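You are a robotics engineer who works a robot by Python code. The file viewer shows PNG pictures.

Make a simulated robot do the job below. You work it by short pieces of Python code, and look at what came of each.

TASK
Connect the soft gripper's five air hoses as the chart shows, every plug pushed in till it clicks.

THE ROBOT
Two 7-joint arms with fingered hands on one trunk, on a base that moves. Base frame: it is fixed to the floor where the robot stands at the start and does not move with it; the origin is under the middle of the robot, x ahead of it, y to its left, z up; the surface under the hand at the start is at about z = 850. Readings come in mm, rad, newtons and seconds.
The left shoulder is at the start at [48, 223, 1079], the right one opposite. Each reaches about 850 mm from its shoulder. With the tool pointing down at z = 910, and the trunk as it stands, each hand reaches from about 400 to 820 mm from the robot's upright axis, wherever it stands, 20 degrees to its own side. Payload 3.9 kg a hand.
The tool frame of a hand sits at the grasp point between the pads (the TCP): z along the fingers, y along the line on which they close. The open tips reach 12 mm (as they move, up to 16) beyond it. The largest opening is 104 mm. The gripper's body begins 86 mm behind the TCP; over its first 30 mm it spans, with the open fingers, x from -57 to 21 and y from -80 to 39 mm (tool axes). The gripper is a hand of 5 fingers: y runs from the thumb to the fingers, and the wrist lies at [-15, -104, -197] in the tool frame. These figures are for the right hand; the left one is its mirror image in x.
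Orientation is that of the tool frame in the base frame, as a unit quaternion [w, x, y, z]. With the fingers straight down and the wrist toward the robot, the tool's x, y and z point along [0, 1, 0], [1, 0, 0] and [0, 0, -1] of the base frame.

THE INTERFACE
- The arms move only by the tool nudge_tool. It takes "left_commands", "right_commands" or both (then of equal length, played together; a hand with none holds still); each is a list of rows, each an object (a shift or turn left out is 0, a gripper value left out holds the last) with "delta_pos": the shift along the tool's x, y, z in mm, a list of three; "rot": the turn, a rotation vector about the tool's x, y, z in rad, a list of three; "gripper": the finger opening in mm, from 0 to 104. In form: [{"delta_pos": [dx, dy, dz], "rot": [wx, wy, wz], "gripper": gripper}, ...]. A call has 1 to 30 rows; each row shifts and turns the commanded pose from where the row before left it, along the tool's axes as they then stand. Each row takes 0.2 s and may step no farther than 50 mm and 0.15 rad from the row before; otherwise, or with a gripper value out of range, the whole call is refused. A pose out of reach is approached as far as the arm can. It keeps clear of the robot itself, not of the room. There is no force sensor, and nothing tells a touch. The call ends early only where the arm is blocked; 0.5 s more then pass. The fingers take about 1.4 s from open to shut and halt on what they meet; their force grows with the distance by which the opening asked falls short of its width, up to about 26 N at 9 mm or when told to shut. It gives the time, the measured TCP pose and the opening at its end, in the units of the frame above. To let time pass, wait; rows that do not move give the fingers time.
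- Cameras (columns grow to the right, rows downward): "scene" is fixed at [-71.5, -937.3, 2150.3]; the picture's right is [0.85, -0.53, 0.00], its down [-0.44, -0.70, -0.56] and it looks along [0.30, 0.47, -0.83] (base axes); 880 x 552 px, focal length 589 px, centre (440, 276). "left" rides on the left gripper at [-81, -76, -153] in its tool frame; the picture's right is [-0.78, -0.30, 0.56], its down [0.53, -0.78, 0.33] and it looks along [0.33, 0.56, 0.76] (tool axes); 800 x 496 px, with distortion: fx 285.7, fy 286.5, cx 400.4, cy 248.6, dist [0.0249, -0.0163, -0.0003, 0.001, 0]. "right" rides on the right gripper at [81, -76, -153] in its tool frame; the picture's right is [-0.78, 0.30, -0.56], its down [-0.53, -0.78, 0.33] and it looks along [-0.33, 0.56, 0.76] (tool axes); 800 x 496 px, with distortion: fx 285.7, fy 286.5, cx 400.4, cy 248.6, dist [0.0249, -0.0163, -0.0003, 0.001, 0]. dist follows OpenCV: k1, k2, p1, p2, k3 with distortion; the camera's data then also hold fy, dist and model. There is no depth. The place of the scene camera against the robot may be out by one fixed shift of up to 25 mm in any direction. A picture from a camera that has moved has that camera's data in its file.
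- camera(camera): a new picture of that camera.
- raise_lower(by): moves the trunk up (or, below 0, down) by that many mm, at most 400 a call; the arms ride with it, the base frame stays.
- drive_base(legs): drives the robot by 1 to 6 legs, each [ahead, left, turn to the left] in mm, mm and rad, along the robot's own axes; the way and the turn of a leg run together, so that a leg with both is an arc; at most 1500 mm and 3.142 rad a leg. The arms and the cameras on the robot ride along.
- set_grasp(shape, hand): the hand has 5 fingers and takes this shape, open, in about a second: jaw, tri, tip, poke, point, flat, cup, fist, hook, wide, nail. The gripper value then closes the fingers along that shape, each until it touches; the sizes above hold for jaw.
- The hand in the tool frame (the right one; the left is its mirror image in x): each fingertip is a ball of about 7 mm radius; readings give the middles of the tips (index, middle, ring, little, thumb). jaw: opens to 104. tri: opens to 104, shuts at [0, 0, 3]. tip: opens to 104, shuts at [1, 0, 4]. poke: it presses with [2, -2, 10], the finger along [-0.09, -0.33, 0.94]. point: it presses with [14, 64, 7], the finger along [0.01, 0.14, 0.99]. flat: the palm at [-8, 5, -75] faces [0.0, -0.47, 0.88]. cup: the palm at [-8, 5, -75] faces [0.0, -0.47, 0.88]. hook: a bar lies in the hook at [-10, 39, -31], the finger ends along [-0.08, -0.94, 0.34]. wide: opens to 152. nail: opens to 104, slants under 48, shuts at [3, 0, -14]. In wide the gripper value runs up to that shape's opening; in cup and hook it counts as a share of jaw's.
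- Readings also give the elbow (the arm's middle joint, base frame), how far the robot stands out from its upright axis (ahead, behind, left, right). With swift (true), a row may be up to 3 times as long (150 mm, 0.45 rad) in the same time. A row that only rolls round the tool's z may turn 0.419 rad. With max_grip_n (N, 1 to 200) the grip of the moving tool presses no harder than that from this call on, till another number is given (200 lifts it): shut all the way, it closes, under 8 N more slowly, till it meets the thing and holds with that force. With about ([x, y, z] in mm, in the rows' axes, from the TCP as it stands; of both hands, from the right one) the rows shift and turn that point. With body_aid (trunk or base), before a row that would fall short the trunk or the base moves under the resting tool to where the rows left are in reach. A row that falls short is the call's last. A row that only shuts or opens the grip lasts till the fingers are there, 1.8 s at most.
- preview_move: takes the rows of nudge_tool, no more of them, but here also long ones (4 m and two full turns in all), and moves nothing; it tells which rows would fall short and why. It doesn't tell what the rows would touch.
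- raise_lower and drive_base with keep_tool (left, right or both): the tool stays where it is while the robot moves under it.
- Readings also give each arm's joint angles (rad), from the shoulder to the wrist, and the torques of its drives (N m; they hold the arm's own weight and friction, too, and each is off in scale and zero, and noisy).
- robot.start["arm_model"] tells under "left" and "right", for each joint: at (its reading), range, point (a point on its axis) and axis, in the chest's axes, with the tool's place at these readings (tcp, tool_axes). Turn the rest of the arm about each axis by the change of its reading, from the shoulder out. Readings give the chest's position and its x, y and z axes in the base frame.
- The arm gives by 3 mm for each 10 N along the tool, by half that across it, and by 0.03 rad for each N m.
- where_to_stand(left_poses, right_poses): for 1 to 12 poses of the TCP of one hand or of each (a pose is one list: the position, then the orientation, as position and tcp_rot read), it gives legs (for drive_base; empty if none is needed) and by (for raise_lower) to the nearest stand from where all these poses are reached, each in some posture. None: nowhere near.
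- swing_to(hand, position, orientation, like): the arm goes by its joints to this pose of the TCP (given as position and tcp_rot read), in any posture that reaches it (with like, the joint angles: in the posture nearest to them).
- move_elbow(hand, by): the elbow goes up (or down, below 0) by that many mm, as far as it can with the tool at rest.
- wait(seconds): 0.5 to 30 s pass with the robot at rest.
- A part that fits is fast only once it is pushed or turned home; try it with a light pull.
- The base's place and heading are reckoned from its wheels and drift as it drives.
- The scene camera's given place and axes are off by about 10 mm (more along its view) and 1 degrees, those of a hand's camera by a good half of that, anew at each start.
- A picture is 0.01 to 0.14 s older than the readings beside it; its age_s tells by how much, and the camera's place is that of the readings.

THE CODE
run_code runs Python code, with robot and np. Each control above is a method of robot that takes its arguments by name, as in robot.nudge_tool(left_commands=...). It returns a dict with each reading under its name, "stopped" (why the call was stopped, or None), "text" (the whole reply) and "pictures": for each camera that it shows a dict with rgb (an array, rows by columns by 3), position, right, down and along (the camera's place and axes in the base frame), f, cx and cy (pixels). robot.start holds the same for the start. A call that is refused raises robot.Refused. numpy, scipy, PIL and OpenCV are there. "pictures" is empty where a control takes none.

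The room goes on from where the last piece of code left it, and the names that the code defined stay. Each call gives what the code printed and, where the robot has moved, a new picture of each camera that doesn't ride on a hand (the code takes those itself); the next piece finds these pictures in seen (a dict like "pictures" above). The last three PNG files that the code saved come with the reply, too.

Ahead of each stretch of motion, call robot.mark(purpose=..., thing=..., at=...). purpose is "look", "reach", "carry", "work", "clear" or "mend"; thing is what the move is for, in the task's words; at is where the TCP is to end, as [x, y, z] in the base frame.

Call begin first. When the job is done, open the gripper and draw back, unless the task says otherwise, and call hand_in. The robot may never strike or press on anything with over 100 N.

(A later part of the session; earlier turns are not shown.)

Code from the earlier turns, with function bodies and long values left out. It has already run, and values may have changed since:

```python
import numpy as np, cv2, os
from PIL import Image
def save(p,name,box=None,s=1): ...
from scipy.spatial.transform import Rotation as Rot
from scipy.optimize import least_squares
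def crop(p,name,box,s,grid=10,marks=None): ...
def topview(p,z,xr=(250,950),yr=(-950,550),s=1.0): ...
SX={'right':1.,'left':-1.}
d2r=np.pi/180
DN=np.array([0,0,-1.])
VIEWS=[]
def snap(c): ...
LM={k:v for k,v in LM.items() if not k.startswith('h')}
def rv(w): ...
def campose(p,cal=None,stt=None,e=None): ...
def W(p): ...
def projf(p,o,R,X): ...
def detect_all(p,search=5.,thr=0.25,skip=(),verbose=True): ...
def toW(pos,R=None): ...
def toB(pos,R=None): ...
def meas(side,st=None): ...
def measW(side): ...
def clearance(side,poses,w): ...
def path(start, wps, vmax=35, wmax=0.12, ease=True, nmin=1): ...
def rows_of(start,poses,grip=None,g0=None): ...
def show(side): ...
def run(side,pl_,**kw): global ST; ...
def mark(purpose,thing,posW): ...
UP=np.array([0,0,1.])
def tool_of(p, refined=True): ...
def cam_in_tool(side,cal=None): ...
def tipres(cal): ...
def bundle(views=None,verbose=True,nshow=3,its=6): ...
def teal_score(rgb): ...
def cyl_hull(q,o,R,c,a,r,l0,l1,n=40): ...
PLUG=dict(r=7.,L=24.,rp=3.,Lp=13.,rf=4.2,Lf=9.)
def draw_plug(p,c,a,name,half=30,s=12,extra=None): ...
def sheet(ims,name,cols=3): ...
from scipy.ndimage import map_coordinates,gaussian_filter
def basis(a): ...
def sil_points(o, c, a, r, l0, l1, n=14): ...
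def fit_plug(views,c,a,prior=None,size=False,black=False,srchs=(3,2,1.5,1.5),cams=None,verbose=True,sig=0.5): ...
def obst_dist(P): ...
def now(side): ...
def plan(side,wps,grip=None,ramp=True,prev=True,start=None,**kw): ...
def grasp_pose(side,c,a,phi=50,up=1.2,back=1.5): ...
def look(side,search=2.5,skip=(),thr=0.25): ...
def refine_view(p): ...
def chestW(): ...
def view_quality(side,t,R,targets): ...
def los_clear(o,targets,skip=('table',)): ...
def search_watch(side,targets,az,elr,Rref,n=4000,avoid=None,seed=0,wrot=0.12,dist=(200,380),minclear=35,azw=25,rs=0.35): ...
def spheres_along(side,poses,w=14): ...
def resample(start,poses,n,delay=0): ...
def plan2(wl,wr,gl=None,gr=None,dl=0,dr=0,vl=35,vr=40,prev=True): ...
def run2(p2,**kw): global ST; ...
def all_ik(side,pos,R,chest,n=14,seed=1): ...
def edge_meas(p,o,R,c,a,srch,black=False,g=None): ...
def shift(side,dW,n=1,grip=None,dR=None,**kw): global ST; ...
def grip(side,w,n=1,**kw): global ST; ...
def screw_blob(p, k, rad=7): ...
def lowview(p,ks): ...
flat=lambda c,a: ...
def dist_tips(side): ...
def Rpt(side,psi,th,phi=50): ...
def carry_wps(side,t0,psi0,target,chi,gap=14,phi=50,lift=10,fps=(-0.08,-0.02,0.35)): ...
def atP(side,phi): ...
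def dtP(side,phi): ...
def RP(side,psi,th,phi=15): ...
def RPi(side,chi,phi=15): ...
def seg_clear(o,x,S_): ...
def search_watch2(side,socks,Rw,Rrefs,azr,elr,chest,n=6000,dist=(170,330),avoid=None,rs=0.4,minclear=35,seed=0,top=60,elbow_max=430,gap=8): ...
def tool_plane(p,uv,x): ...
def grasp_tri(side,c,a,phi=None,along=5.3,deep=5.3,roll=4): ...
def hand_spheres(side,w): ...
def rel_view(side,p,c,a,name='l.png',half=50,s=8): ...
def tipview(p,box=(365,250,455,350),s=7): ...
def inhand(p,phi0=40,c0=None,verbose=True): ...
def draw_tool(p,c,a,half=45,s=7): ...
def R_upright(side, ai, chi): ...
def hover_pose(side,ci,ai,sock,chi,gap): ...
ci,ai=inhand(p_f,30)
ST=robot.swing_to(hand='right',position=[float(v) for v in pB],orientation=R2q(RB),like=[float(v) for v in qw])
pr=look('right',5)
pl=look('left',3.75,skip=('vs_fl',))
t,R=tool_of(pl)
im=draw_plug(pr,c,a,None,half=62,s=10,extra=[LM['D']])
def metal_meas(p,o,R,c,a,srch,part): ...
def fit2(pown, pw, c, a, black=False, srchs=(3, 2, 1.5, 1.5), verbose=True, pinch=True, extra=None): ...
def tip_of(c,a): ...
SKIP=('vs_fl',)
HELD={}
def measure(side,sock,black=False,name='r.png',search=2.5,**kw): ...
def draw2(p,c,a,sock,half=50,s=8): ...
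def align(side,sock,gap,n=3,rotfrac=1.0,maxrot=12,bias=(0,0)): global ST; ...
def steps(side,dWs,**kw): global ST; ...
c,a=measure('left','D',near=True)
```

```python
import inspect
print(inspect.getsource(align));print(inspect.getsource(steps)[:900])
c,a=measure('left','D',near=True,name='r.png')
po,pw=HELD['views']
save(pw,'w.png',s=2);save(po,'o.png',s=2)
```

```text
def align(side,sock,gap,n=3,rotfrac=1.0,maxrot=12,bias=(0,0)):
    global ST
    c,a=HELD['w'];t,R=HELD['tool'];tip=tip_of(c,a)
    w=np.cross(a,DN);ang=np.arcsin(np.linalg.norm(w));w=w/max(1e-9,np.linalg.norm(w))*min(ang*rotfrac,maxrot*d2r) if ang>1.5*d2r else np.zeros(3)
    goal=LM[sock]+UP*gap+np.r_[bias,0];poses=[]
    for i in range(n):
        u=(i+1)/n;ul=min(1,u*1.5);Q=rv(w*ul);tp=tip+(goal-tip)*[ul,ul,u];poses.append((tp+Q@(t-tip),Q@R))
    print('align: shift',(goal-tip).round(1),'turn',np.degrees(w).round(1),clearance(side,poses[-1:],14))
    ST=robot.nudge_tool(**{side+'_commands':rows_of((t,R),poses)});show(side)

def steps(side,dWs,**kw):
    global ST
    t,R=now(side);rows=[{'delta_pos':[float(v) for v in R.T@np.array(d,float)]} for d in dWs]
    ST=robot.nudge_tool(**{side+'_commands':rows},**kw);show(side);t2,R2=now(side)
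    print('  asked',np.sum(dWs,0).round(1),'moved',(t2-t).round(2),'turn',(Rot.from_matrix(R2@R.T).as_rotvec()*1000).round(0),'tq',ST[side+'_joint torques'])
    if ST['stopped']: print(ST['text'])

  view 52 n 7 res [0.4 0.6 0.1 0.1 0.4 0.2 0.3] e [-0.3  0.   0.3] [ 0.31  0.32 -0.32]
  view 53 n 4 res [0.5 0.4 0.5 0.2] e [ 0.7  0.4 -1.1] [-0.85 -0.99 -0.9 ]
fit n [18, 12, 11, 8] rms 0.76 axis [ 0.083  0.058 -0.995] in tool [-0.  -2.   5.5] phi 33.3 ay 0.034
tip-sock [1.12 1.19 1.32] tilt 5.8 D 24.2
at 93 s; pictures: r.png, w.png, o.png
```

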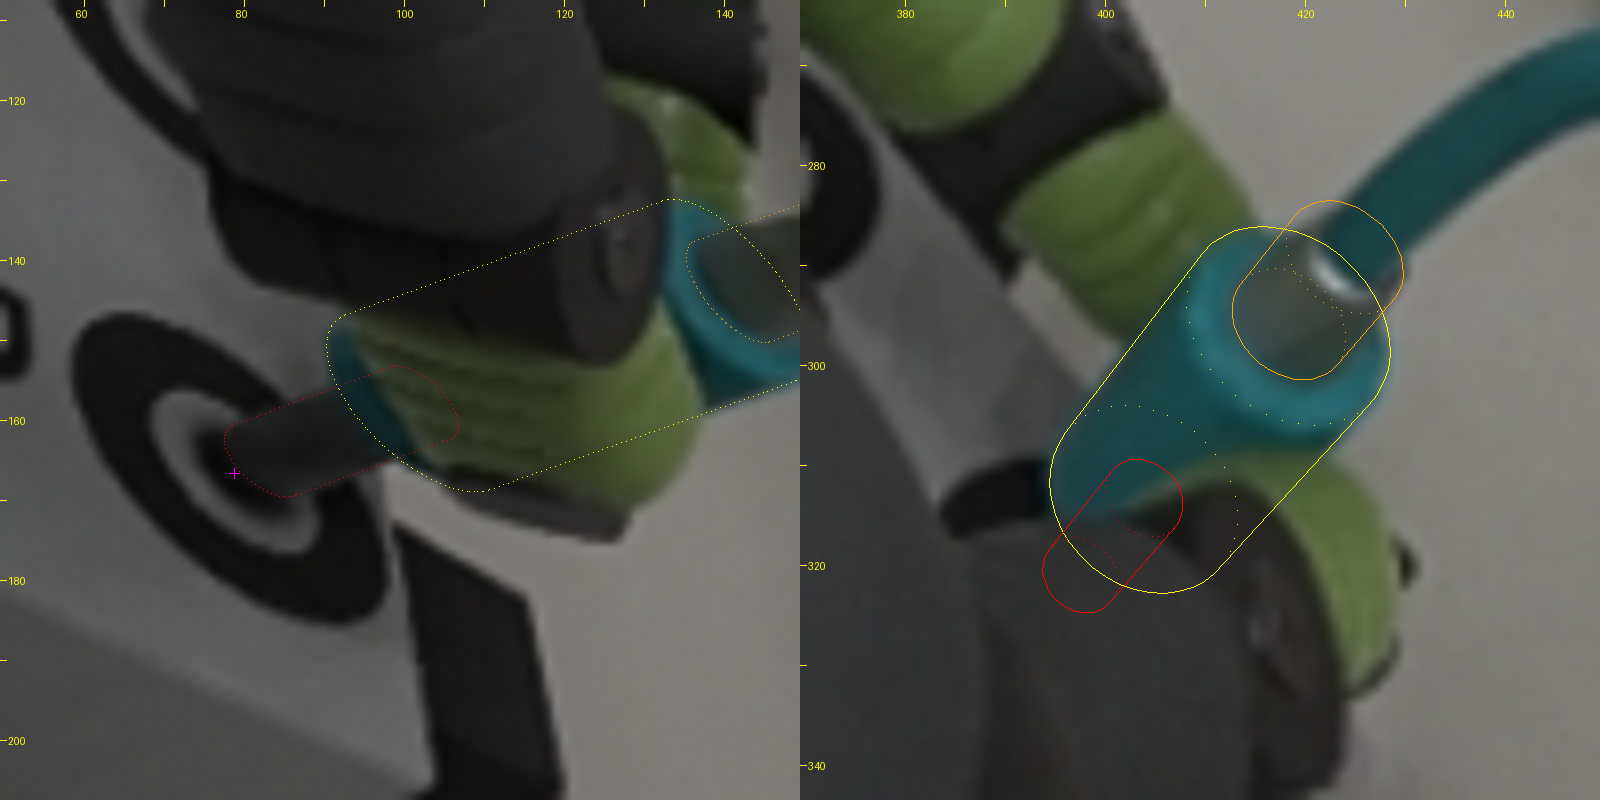

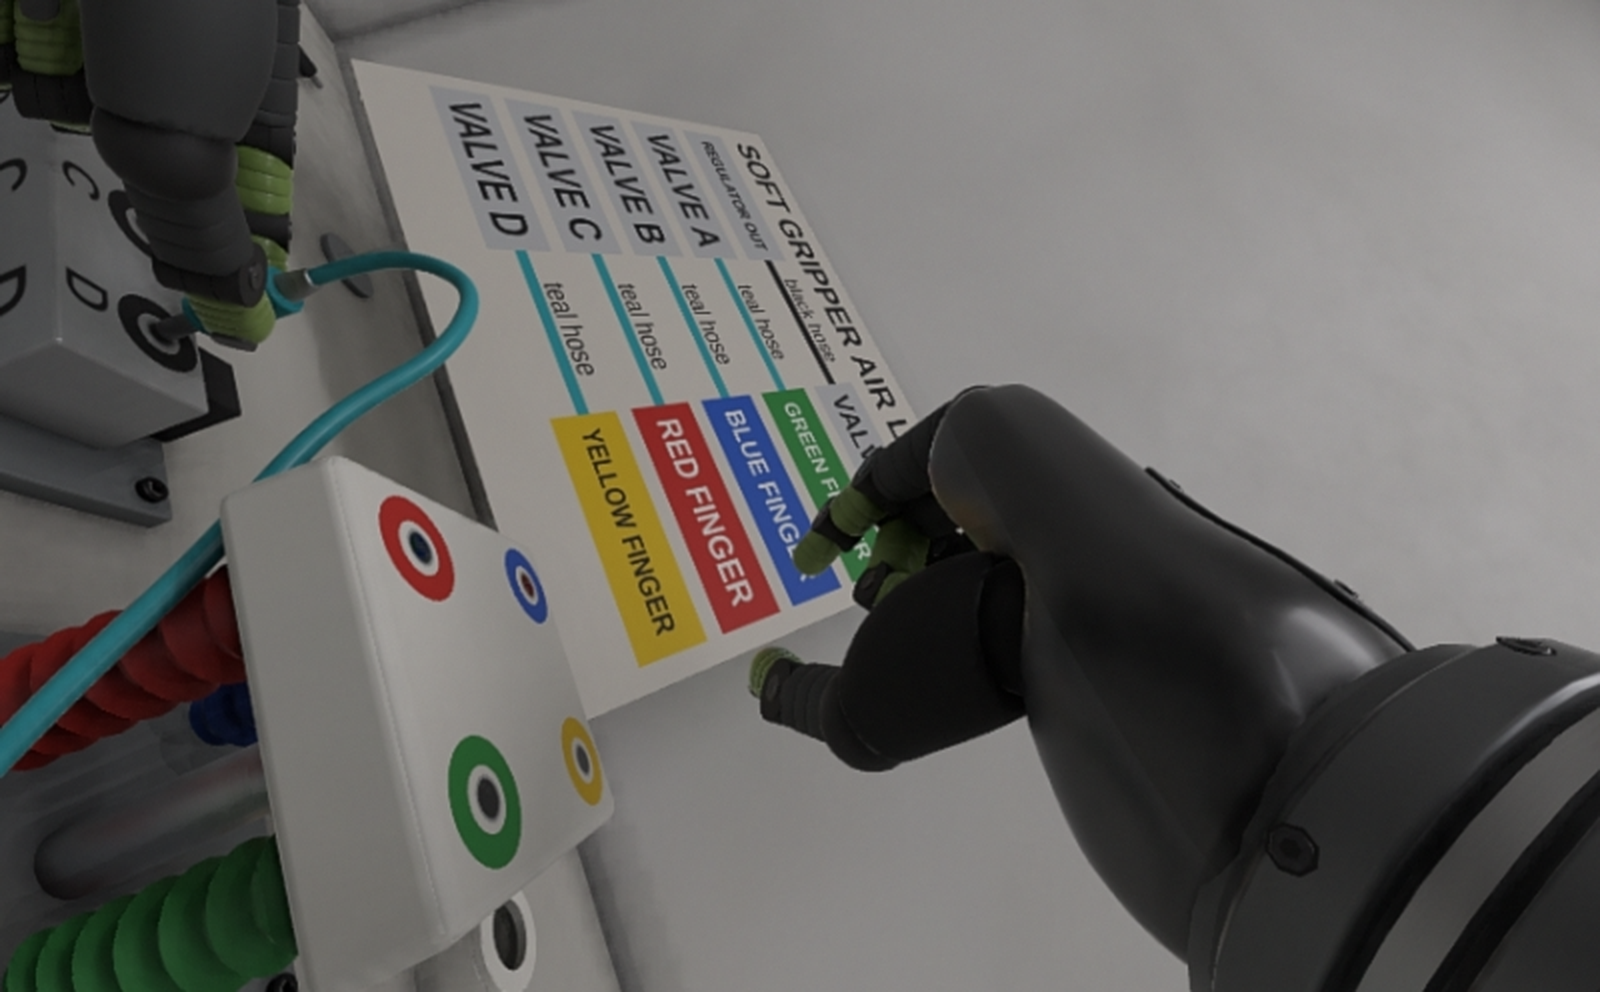

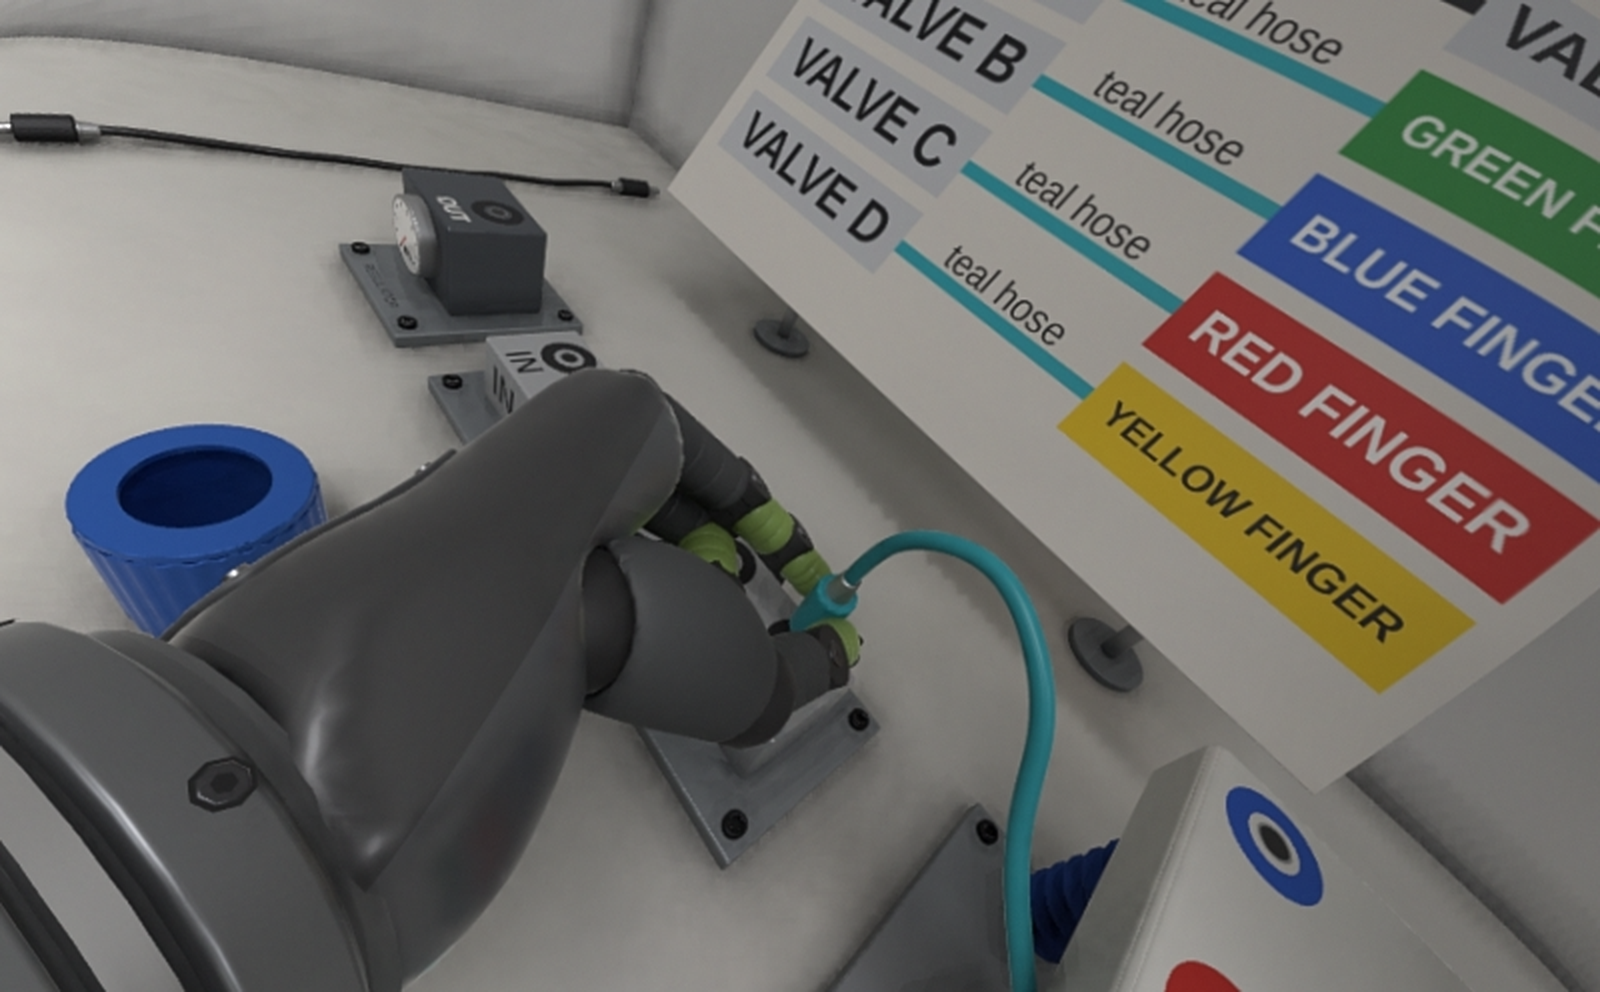

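```python
t,R=HELD['tool']
T=np.array(ST['left_fingertips']);print(T);print((t+T@R.T).round(1))
print(clearance('left',[(t,R)],14))
C_,r=hand_spheres('left',14);Pw=t+C_@R.T
for i in np.argsort(Pw[:,2]-r)[:12]: print(i,C_[i].round(0),r[i],Pw[i].round(1),(Pw[i,2]-r[i]).round(1))
crop(pw,'w.png',(0,0,200,250),6)
```

```text
[[ -1.1  11.    4.1]
 [  8.4  -1.7 -57.5]
 [ 24.6  -3.2 -64.9]
 [ 36.8  -5.  -70. ]
 [ -1.2 -13.2   2.6]]
[[ 612.  -103.3  917.3]
 [ 554.3  -88.6  939.7]
 [ 541.   -82.6  929.5]
 [ 531.   -78.8  921.5]
 [ 599.6 -124.1  916.8]]
{'valves': (14.6, 0, 11)}
13 [ 43.  25. -42.] 9.0 [564.  -61.1 903.6] 894.6
12 [ 39.   3. -38.] 8.5 [558.5 -83.2 903.8] 895.3
10 [ 26.   5. -29.] 8.5 [572.  -88.5 910.5] 902.0
11 [ 28.  30. -33.] 9.0 [579.7 -64.3 912.2] 903.2
17 [ 45.  20. -72.] 13.0 [537.6 -53.7 916.9] 903.9
1 [ -0. -13.   3.] 8.0 [ 599.5 -123.7  915.5] 907.5
15 [ 37.  -9. -62.] 8.0 [535.2 -85.3 917. ] 909.0
0 [-0. 13.  4.] 7.0 [ 612.4 -101.2  916.5] 909.5
16 [ 15.  12. -75.] 33.0 [544.3 -68.  943.7] 910.7
5 [ -1. -20.  -9.] 9.0 [ 587.3 -125.7  922.1] 913.1
8 [  9.   8. -22.] 8.0 [586.1 -93.2 921.7] 913.7
18 [ 44.   0. -95.] 14.0 [510.9 -62.9 928.3] 914.3
at 93 s; pictures: w.png
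```

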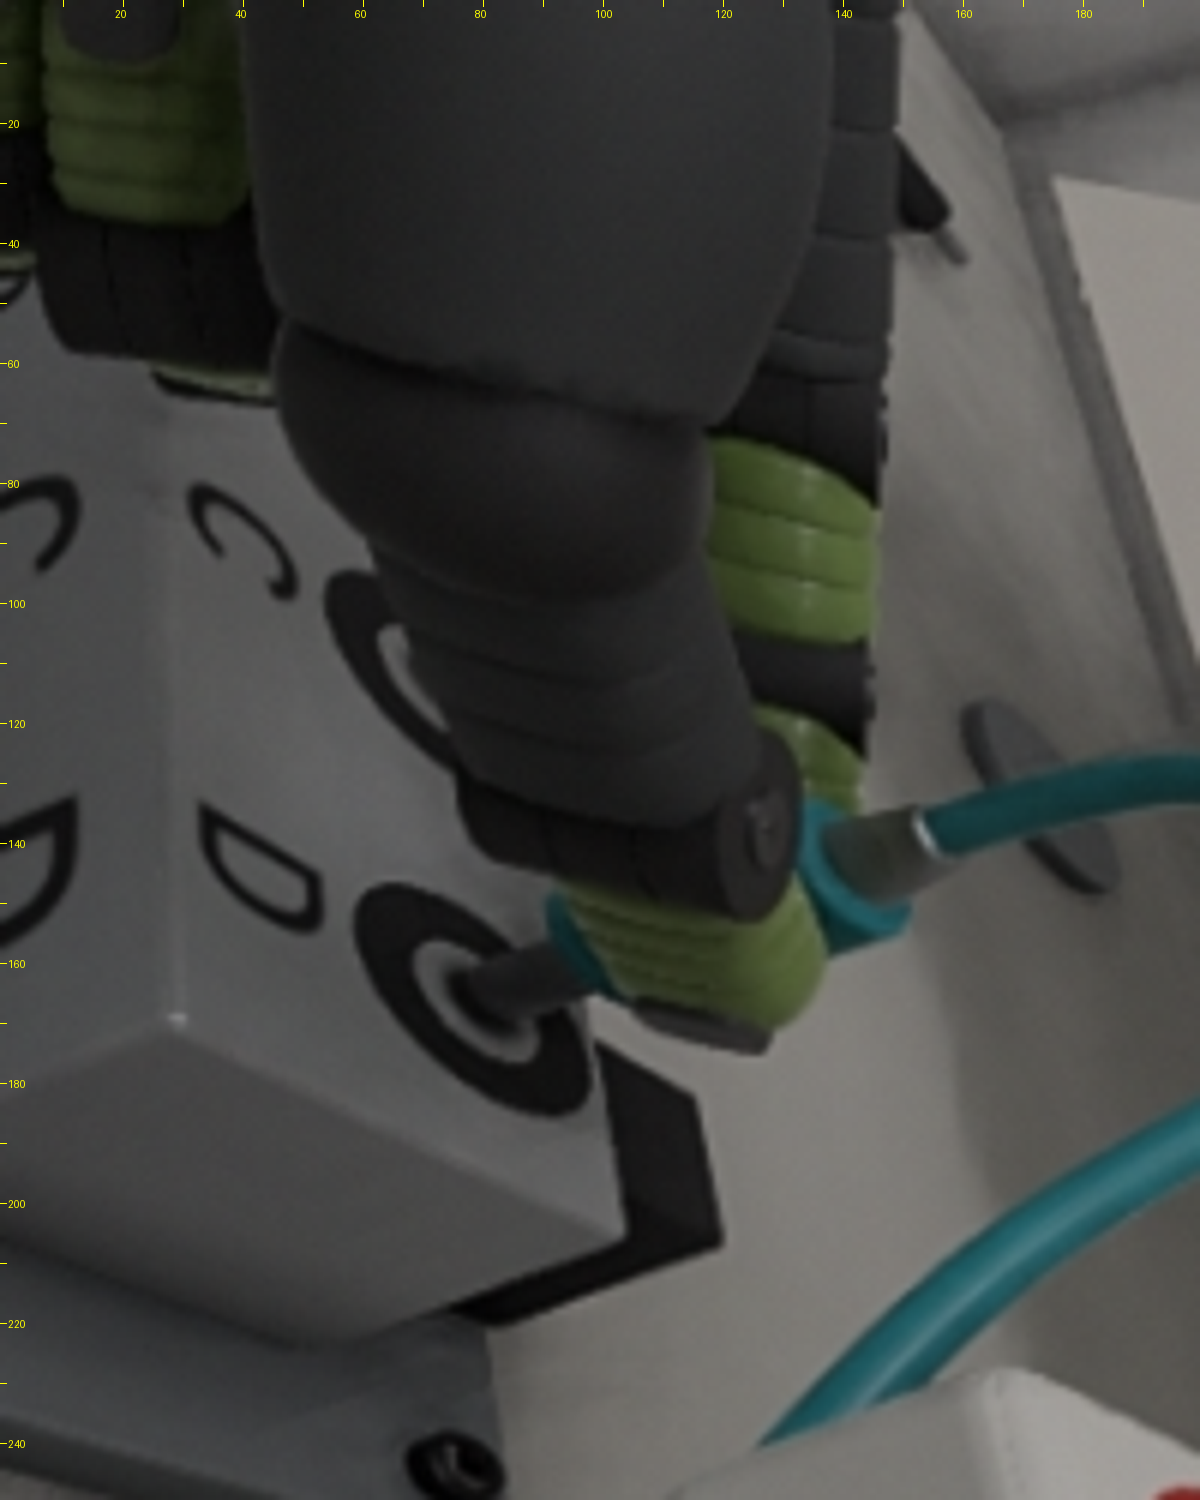

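```python
c1,a1=fit2(po,pw,c,a,extra=lambda c,a:[(tip_of(c,a)[2]-LM['D'][2]-0.2)/0.1])
print((tip_of(c1,a1)-LM['D']).round(2),(c1-LM['D']).round(2))
o,Rw=campose(pw);v=tip_of(c,a)-o;v/=np.linalg.norm(v);print(v, 'along ray to z=0.2:',(tip_of(c,a)+v*((LM['D'][2]+0.2-tip_of(c,a)[2])/v[2])-LM['D']).round(2))
# rectified view of socket face
im=topview(W(pw),LM['D'][2],xr=(590,630),yr=(-135,-95),s=20);
cx=int((-95-LM['D'][1])*20);cy=int((630-LM['D'][0])*20)
for r_ in (2.8,3.5,6,12): cv2.circle(im,(cx,cy),int(r_*20),(255,0,255),1)
im2=topview(W(pw),LM['red'][2],xr=(544,584),yr=(-241,-201),s=20)
cx=int((-201-LM['red'][1])*20);cy=int((584-LM['red'][0])*20)
for r_ in (2.8,3.5,6,12): cv2.circle(im2,(cx,cy),int(r_*20),(255,0,255),1)
Image.fromarray(np.clip(np.hstack([im*2.0,im2*1.3]),0,255).astype('u1')).save('w.png')
```

```text
fit n [19, 12, 9, 8] rms 1.28 axis [ 0.077  0.055 -0.996] in tool [ 0.3 -1.7  5.9] phi 33.0 ay 0.028
[1.28 1.28 0.82] [-0.6  -0.06 25.11]
[ 0.65   0.578 -0.492] along ray to z=0.2: [2.61 2.51 0.2 ]
at 93 s; pictures: w.png
```

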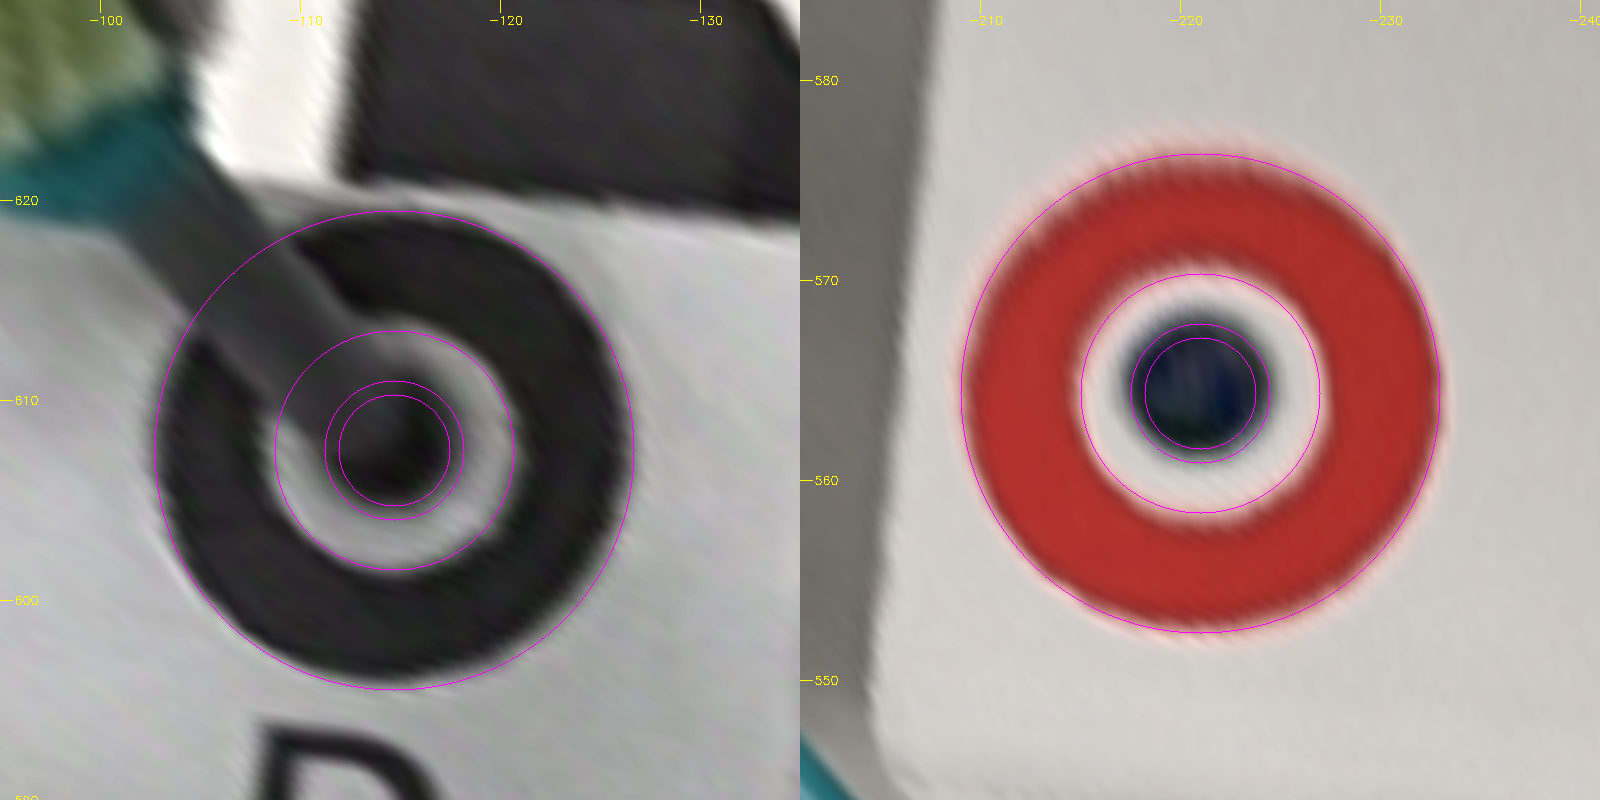

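```python
BIAS=np.array([1.0,0.7,-1.2])
HELD['w']=(c+BIAS,a)
mark('work','teal hose plug into valve D',LM['D']+UP*17)
align('left','D',4.5,n=3,rotfrac=0.8)
c,a=measure('left','D',near=True)
print('with bias',(tip_of(c,a)+BIAS-LM['D']).round(2),ST['left_joint torques'])
def rect(p,sock,half=20,s=20,gain=2.0):
    P=LM[sock];im=topview(W(p),P[2],xr=(P[0]-half,P[0]+half),yr=(P[1]-half,P[1]+half),s=s)
    im=np.clip(im*gain,0,255).astype('u1')
    for r_ in (2.8,3.7,12): cv2.circle(im,(int(half*s),int(half*s)),int(r_*s),(255,0,255),1)
    return Image.fromarray(im)
rect(HELD['views'][1],'D').save('w.png')
```

```text
align: shift [-2.1 -1.9  4.4] turn [-2.7  3.8  0. ] {'valves': (18.6, 0, 11)}
left t 94.6 posW [ 603.9 -112.2  920.7] w 9.3 tips [-1.1, 11.0, 4.1] [-0.2, -13.1, 2.8] q [ 1.45  0.84 -1.42  1.75  0.33 -1.17  2.58] elbow [196.1, 94.6, 1025.4] stopped None
  view 54 n 6 res [0.1 0.2 0.1 0.6 0.1 0.9] e [-1.   0.5  0.4] [-0.23  0.5   0.29]
  view 55 n 5 res [0.3 0.2 0.7 0.5 0.6] e [ 0.6 -0.2 -1.9] [-0.81 -1.07 -0.99]
fit n [16, 15, 13, 9] rms 0.89 axis [ 0.001  0.004 -1.   ] in tool [ 1.4 -1.8  5.9] phi 33.0 ay 0.026
tip-sock [-1.44 -0.17  0.58] tilt 0.3 D 24.2
with bias [-0.44  0.53 -0.62] [15.74, 1.73, 6.87, 0.65, -1.01, 0.37, -0.07]
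at 95 s; pictures: scene, r.png, w.png
```

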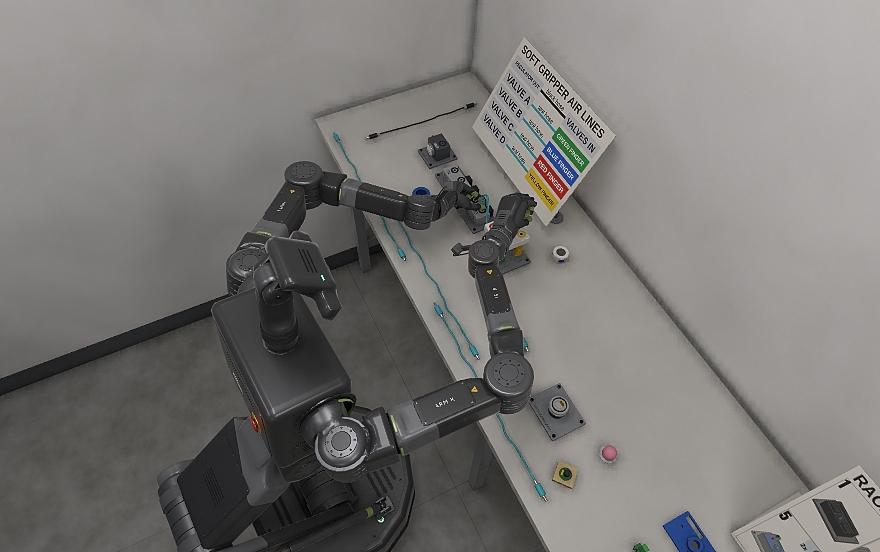

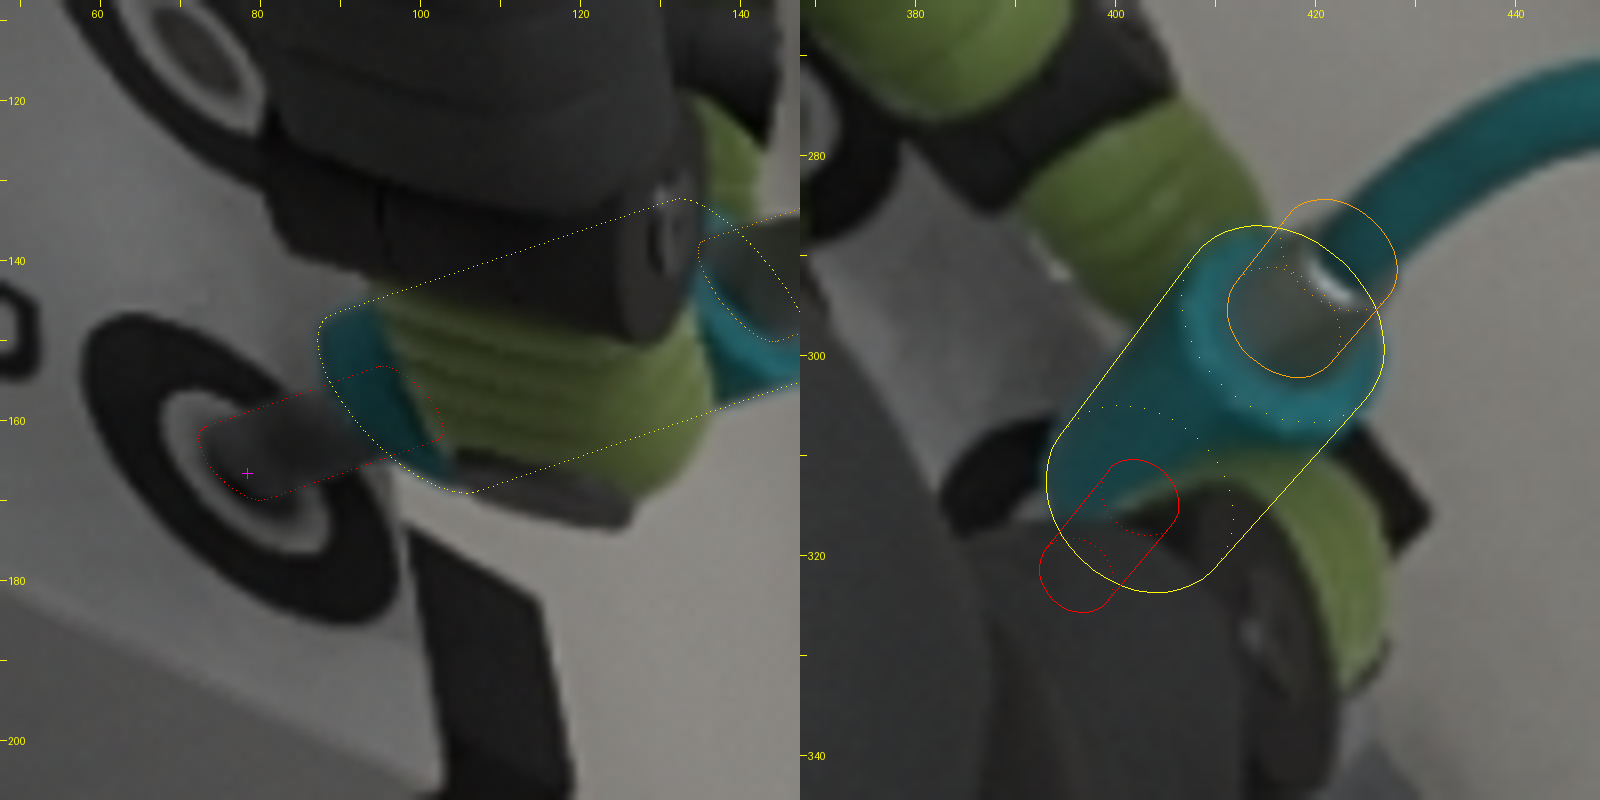

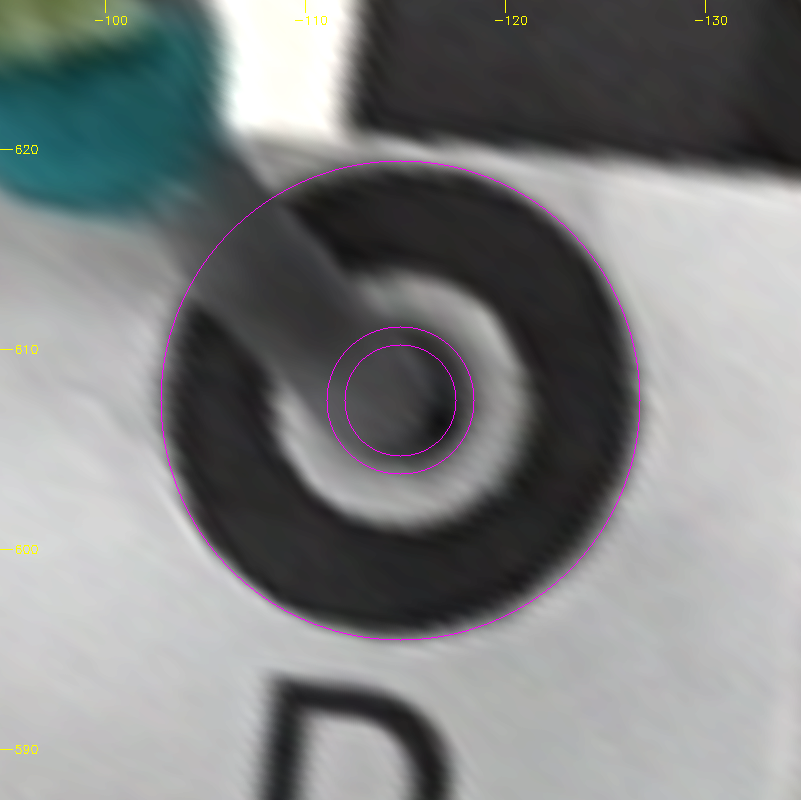

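```python
steps('left',[(0.6,-0.7,-1.5),(0,0,-2.5),(0,0,-3)])
c,a=measure('left','D',near=True)
print('with bias',(tip_of(c,a)+BIAS-LM['D']).round(2),ST['left_joint torques'])
rect(HELD['views'][1],'D').save('w.png')
```

```text
left t 95.7 posW [ 603.8 -112.   915.9] w 8.3 tips [-1.1, 11.0, 4.1] [-1.1, -13.0, 2.9] q [ 1.44  0.83 -1.42  1.74  0.32 -1.17  2.58] elbow [197.6, 93.1, 1021.5] stopped None
  asked [ 0.6 -0.7 -7. ] moved [-0.8  -0.68 -6.37] turn [ 3.  2. -2.] tq [12.84, 1.14, 4.99, 0.07, -0.37, 0.17, -0.23]
  view 56 n 5 res [0.  0.3 0.3 0.2 0.7] e [ 1.1  0.9 -0.8] [ 0.72 -1.03 -0.3 ]
  view 57 n 4 res [0.6 0.4 0.5 0.2] e [ 0.5  0.3 -1.3] [-0.83 -1.04 -0.96]
fit n [15, 15, 5, 8] rms 1.2 axis [ 0.039  0.043 -0.998] in tool [ 0.6 -1.5  6.3] phi 34.0 ay 0.075
tip-sock [ 0.54  0.47 -3.36] tilt 3.3 D 24.0
with bias [ 1.54  1.17 -4.56] [12.84, 1.14, 4.99, 0.07, -0.37, 0.17, -0.23]
at 96 s; pictures: scene, r.png, w.png
```

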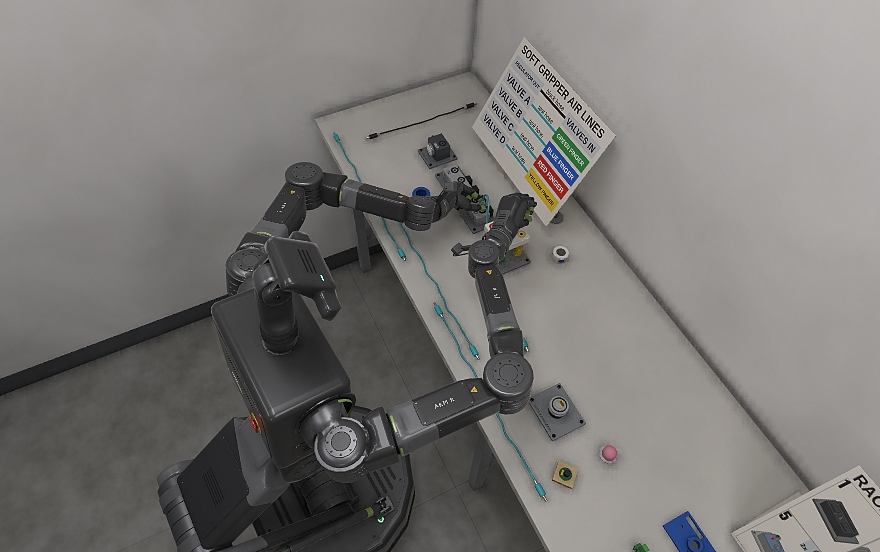

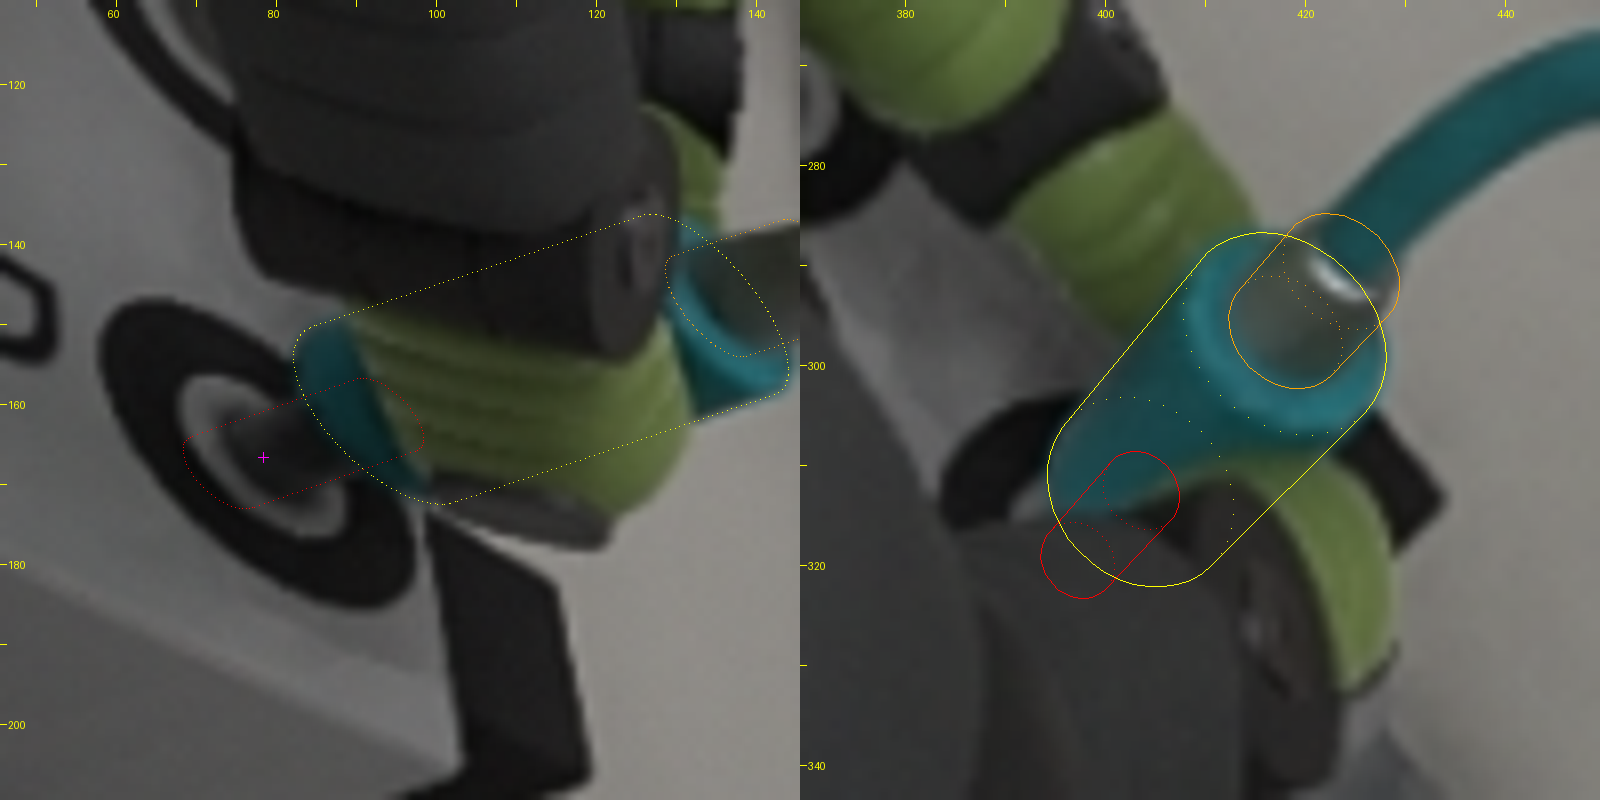

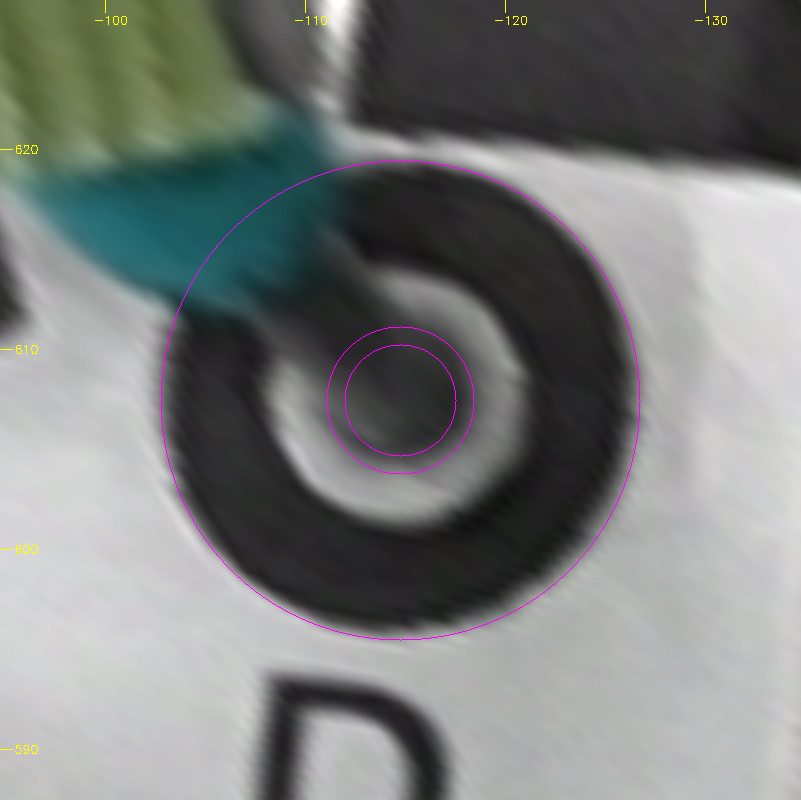

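```python
def steps(side,dWs,grip=None,**kw):
    global ST
    t,R=now(side);rows=[{'delta_pos':[float(v) for v in R.T@np.array(d,float)]} for d in dWs]
    if grip is not None:
        for r_,g_ in zip(rows,np.broadcast_to(grip,len(rows))): r_['gripper']=float(g_)
    ST=robot.nudge_tool(**{side+'_commands':rows},**kw);show(side);t2,R2=now(side)
    print('  asked',np.sum(dWs,0).round(1),'moved',(t2-t).round(2),'turn',(Rot.from_matrix(R2@R.T).as_rotvec()*1000).round(0),'tq',ST[side+'_joint torques'])
    if ST['stopped']: print(ST['text'])
steps('left',[(0.3,0.2,-1),(0.3,0.2,-2),(0,0,-2.5),(0,0,-2.5),(0,0,-2)],max_grip_n=16)
c,a=measure('left','D',near=True)
print('with bias',(tip_of(c,a)+BIAS-LM['D']).round(2),ST['left_joint torques'])
rect(HELD['views'][1],'D').save('w.png')
```

```text
left t 97.0 posW [ 603.7 -112.1  908.8] w 8.1 tips [-2.6, 9.8, 4.5] [-1.8, -11.7, 2.0] q [ 1.43  0.83 -1.42  1.73  0.3  -1.16  2.6 ] elbow [197.6, 91.6, 1019.5] stopped None
  asked [  0.6   0.4 -10. ] moved [ 0.67  1.95 -4.65] turn [-2. -4.  0.] tq [9.38, 1.04, 3.04, -0.6, 0.24, 0.01, -0.33]
  view 58 n 8 res [0.4 0.2 0.3 0.4 0.3 1.2 0.4 0.2] e [0.7 0.7 0.6] [ 1.21  1.01 -0.07]
  view 59 n 4 res [0.6 0.7 0.4 0.1] e [ 0.6  0.4 -1.3] [-0.8  -1.04 -0.92]
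fit n [19, 13, 0, 8] rms 1.07 axis [ 0.024  0.101 -0.995] in tool [-1.9 -1.9  4.7] phi 31.4 ay 0.12
tip-sock [ 0.36  1.9  -6.28] tilt 6.0 D 21.7
with bias [ 1.36  2.6  -7.48] [9.38, 1.04, 3.04, -0.6, 0.24, 0.01, -0.33]
at 97 s; pictures: scene, r.png, w.png
```

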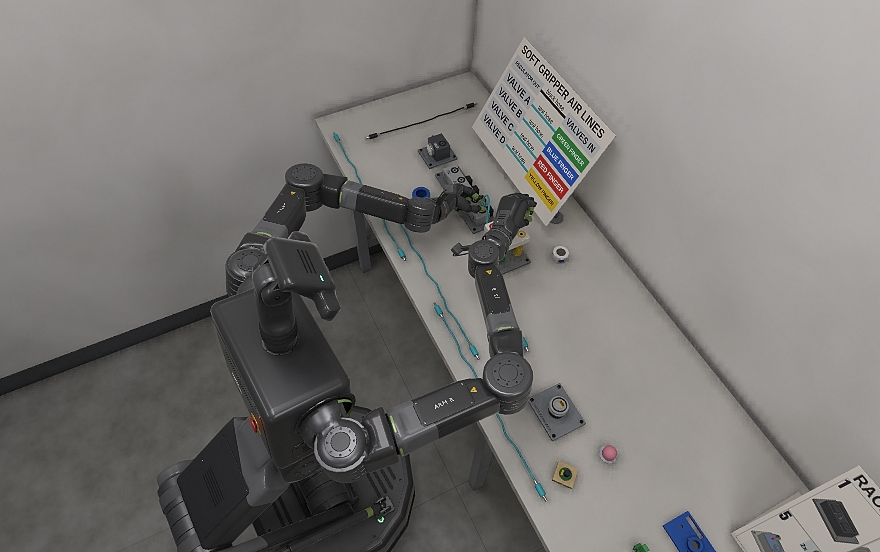

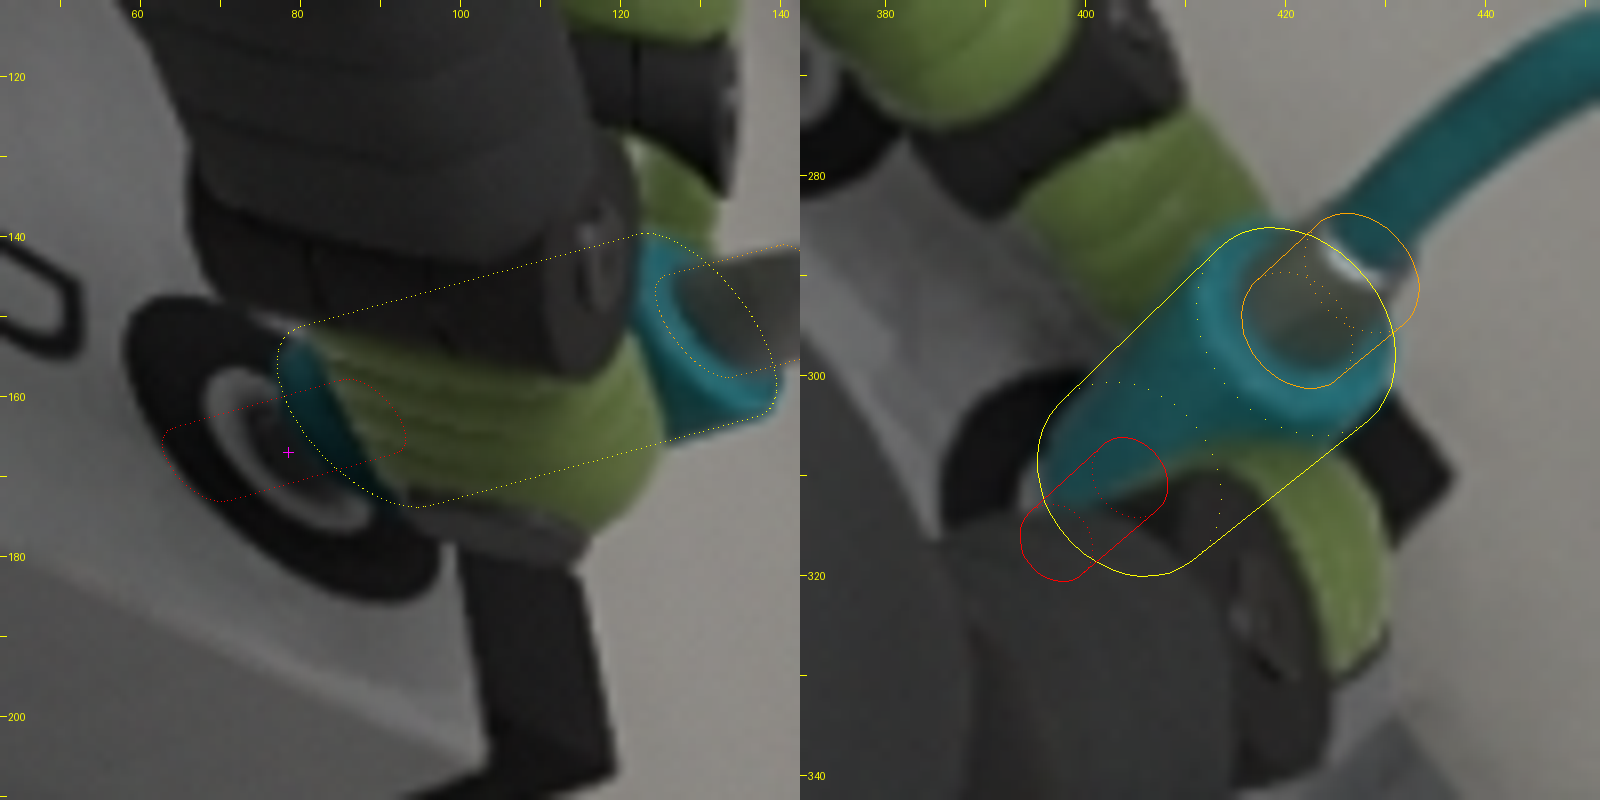

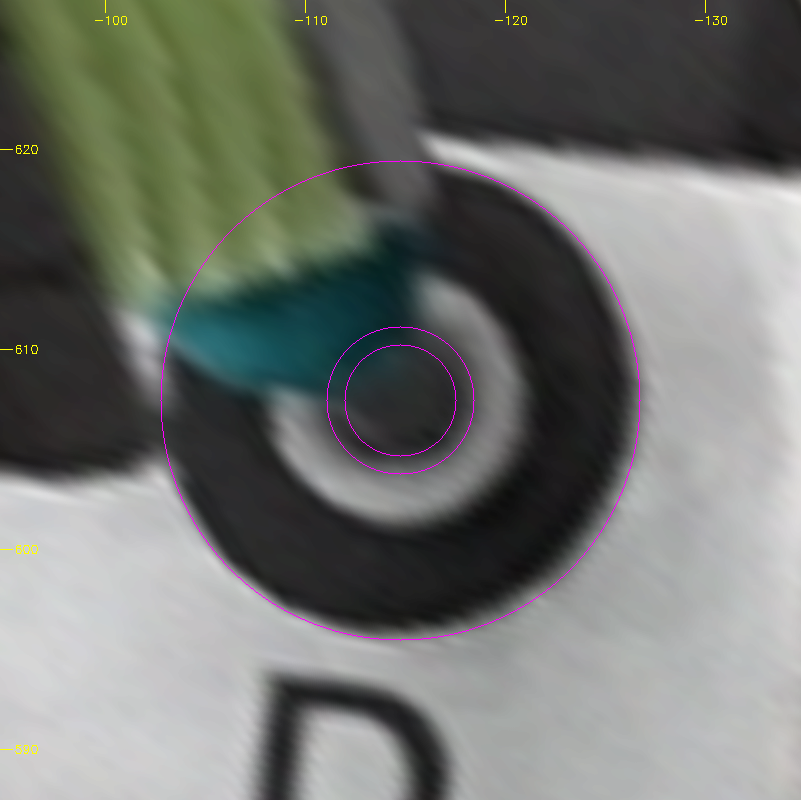

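```python
steps('left',[(0,0,-0.5),(0,0,-1.5),(0,0,-2),(0,0,-2)],max_grip_n=22)
c,a=measure('left','D',near=True)
print('with bias',(tip_of(c,a)+BIAS-LM['D']).round(2),ST['left_joint torques'])
rect(HELD['views'][1],'D').save('w.png')
```

```text
left t 98.1 posW [ 604.9 -112.1  903.8] w 7.9 tips [-2.1, 9.3, 4.2] [-1.8, -11.7, 2.0] q [ 1.42  0.83 -1.42  1.72  0.29 -1.15  2.6 ] elbow [195.7, 90.3, 1015.6] stopped None
  asked [ 0.  0. -6.] moved [ 1.85 -0.35 -3.74] turn [ 3. -6.  3.] tq [7.77, 0.02, 1.59, -0.18, 0.74, 0.18, -0.42]
  view 60 n 7 res [0.1 0.3 0.  0.1 0.5 0.1 0.1] e [-1.6  0.2  1. ] [-0.27  1.    0.17]
  view 61 n 4 res [0.5 0.3 0.5 0.2] e [ 0.6  0.2 -1.2] [-0.94 -1.01 -0.92]
fit n [18, 13, 0, 8] rms 1.08 axis [ 0.026  0.094 -0.995] in tool [-1.6 -2.1  3.7] phi 31.6 ay 0.11
tip-sock [  0.16   2.52 -10.71] tilt 5.6 D 21.1
with bias [  1.16   3.22 -11.91] [7.77, 0.02, 1.59, -0.18, 0.74, 0.18, -0.42]
at 98 s; pictures: scene, r.png, w.png
```

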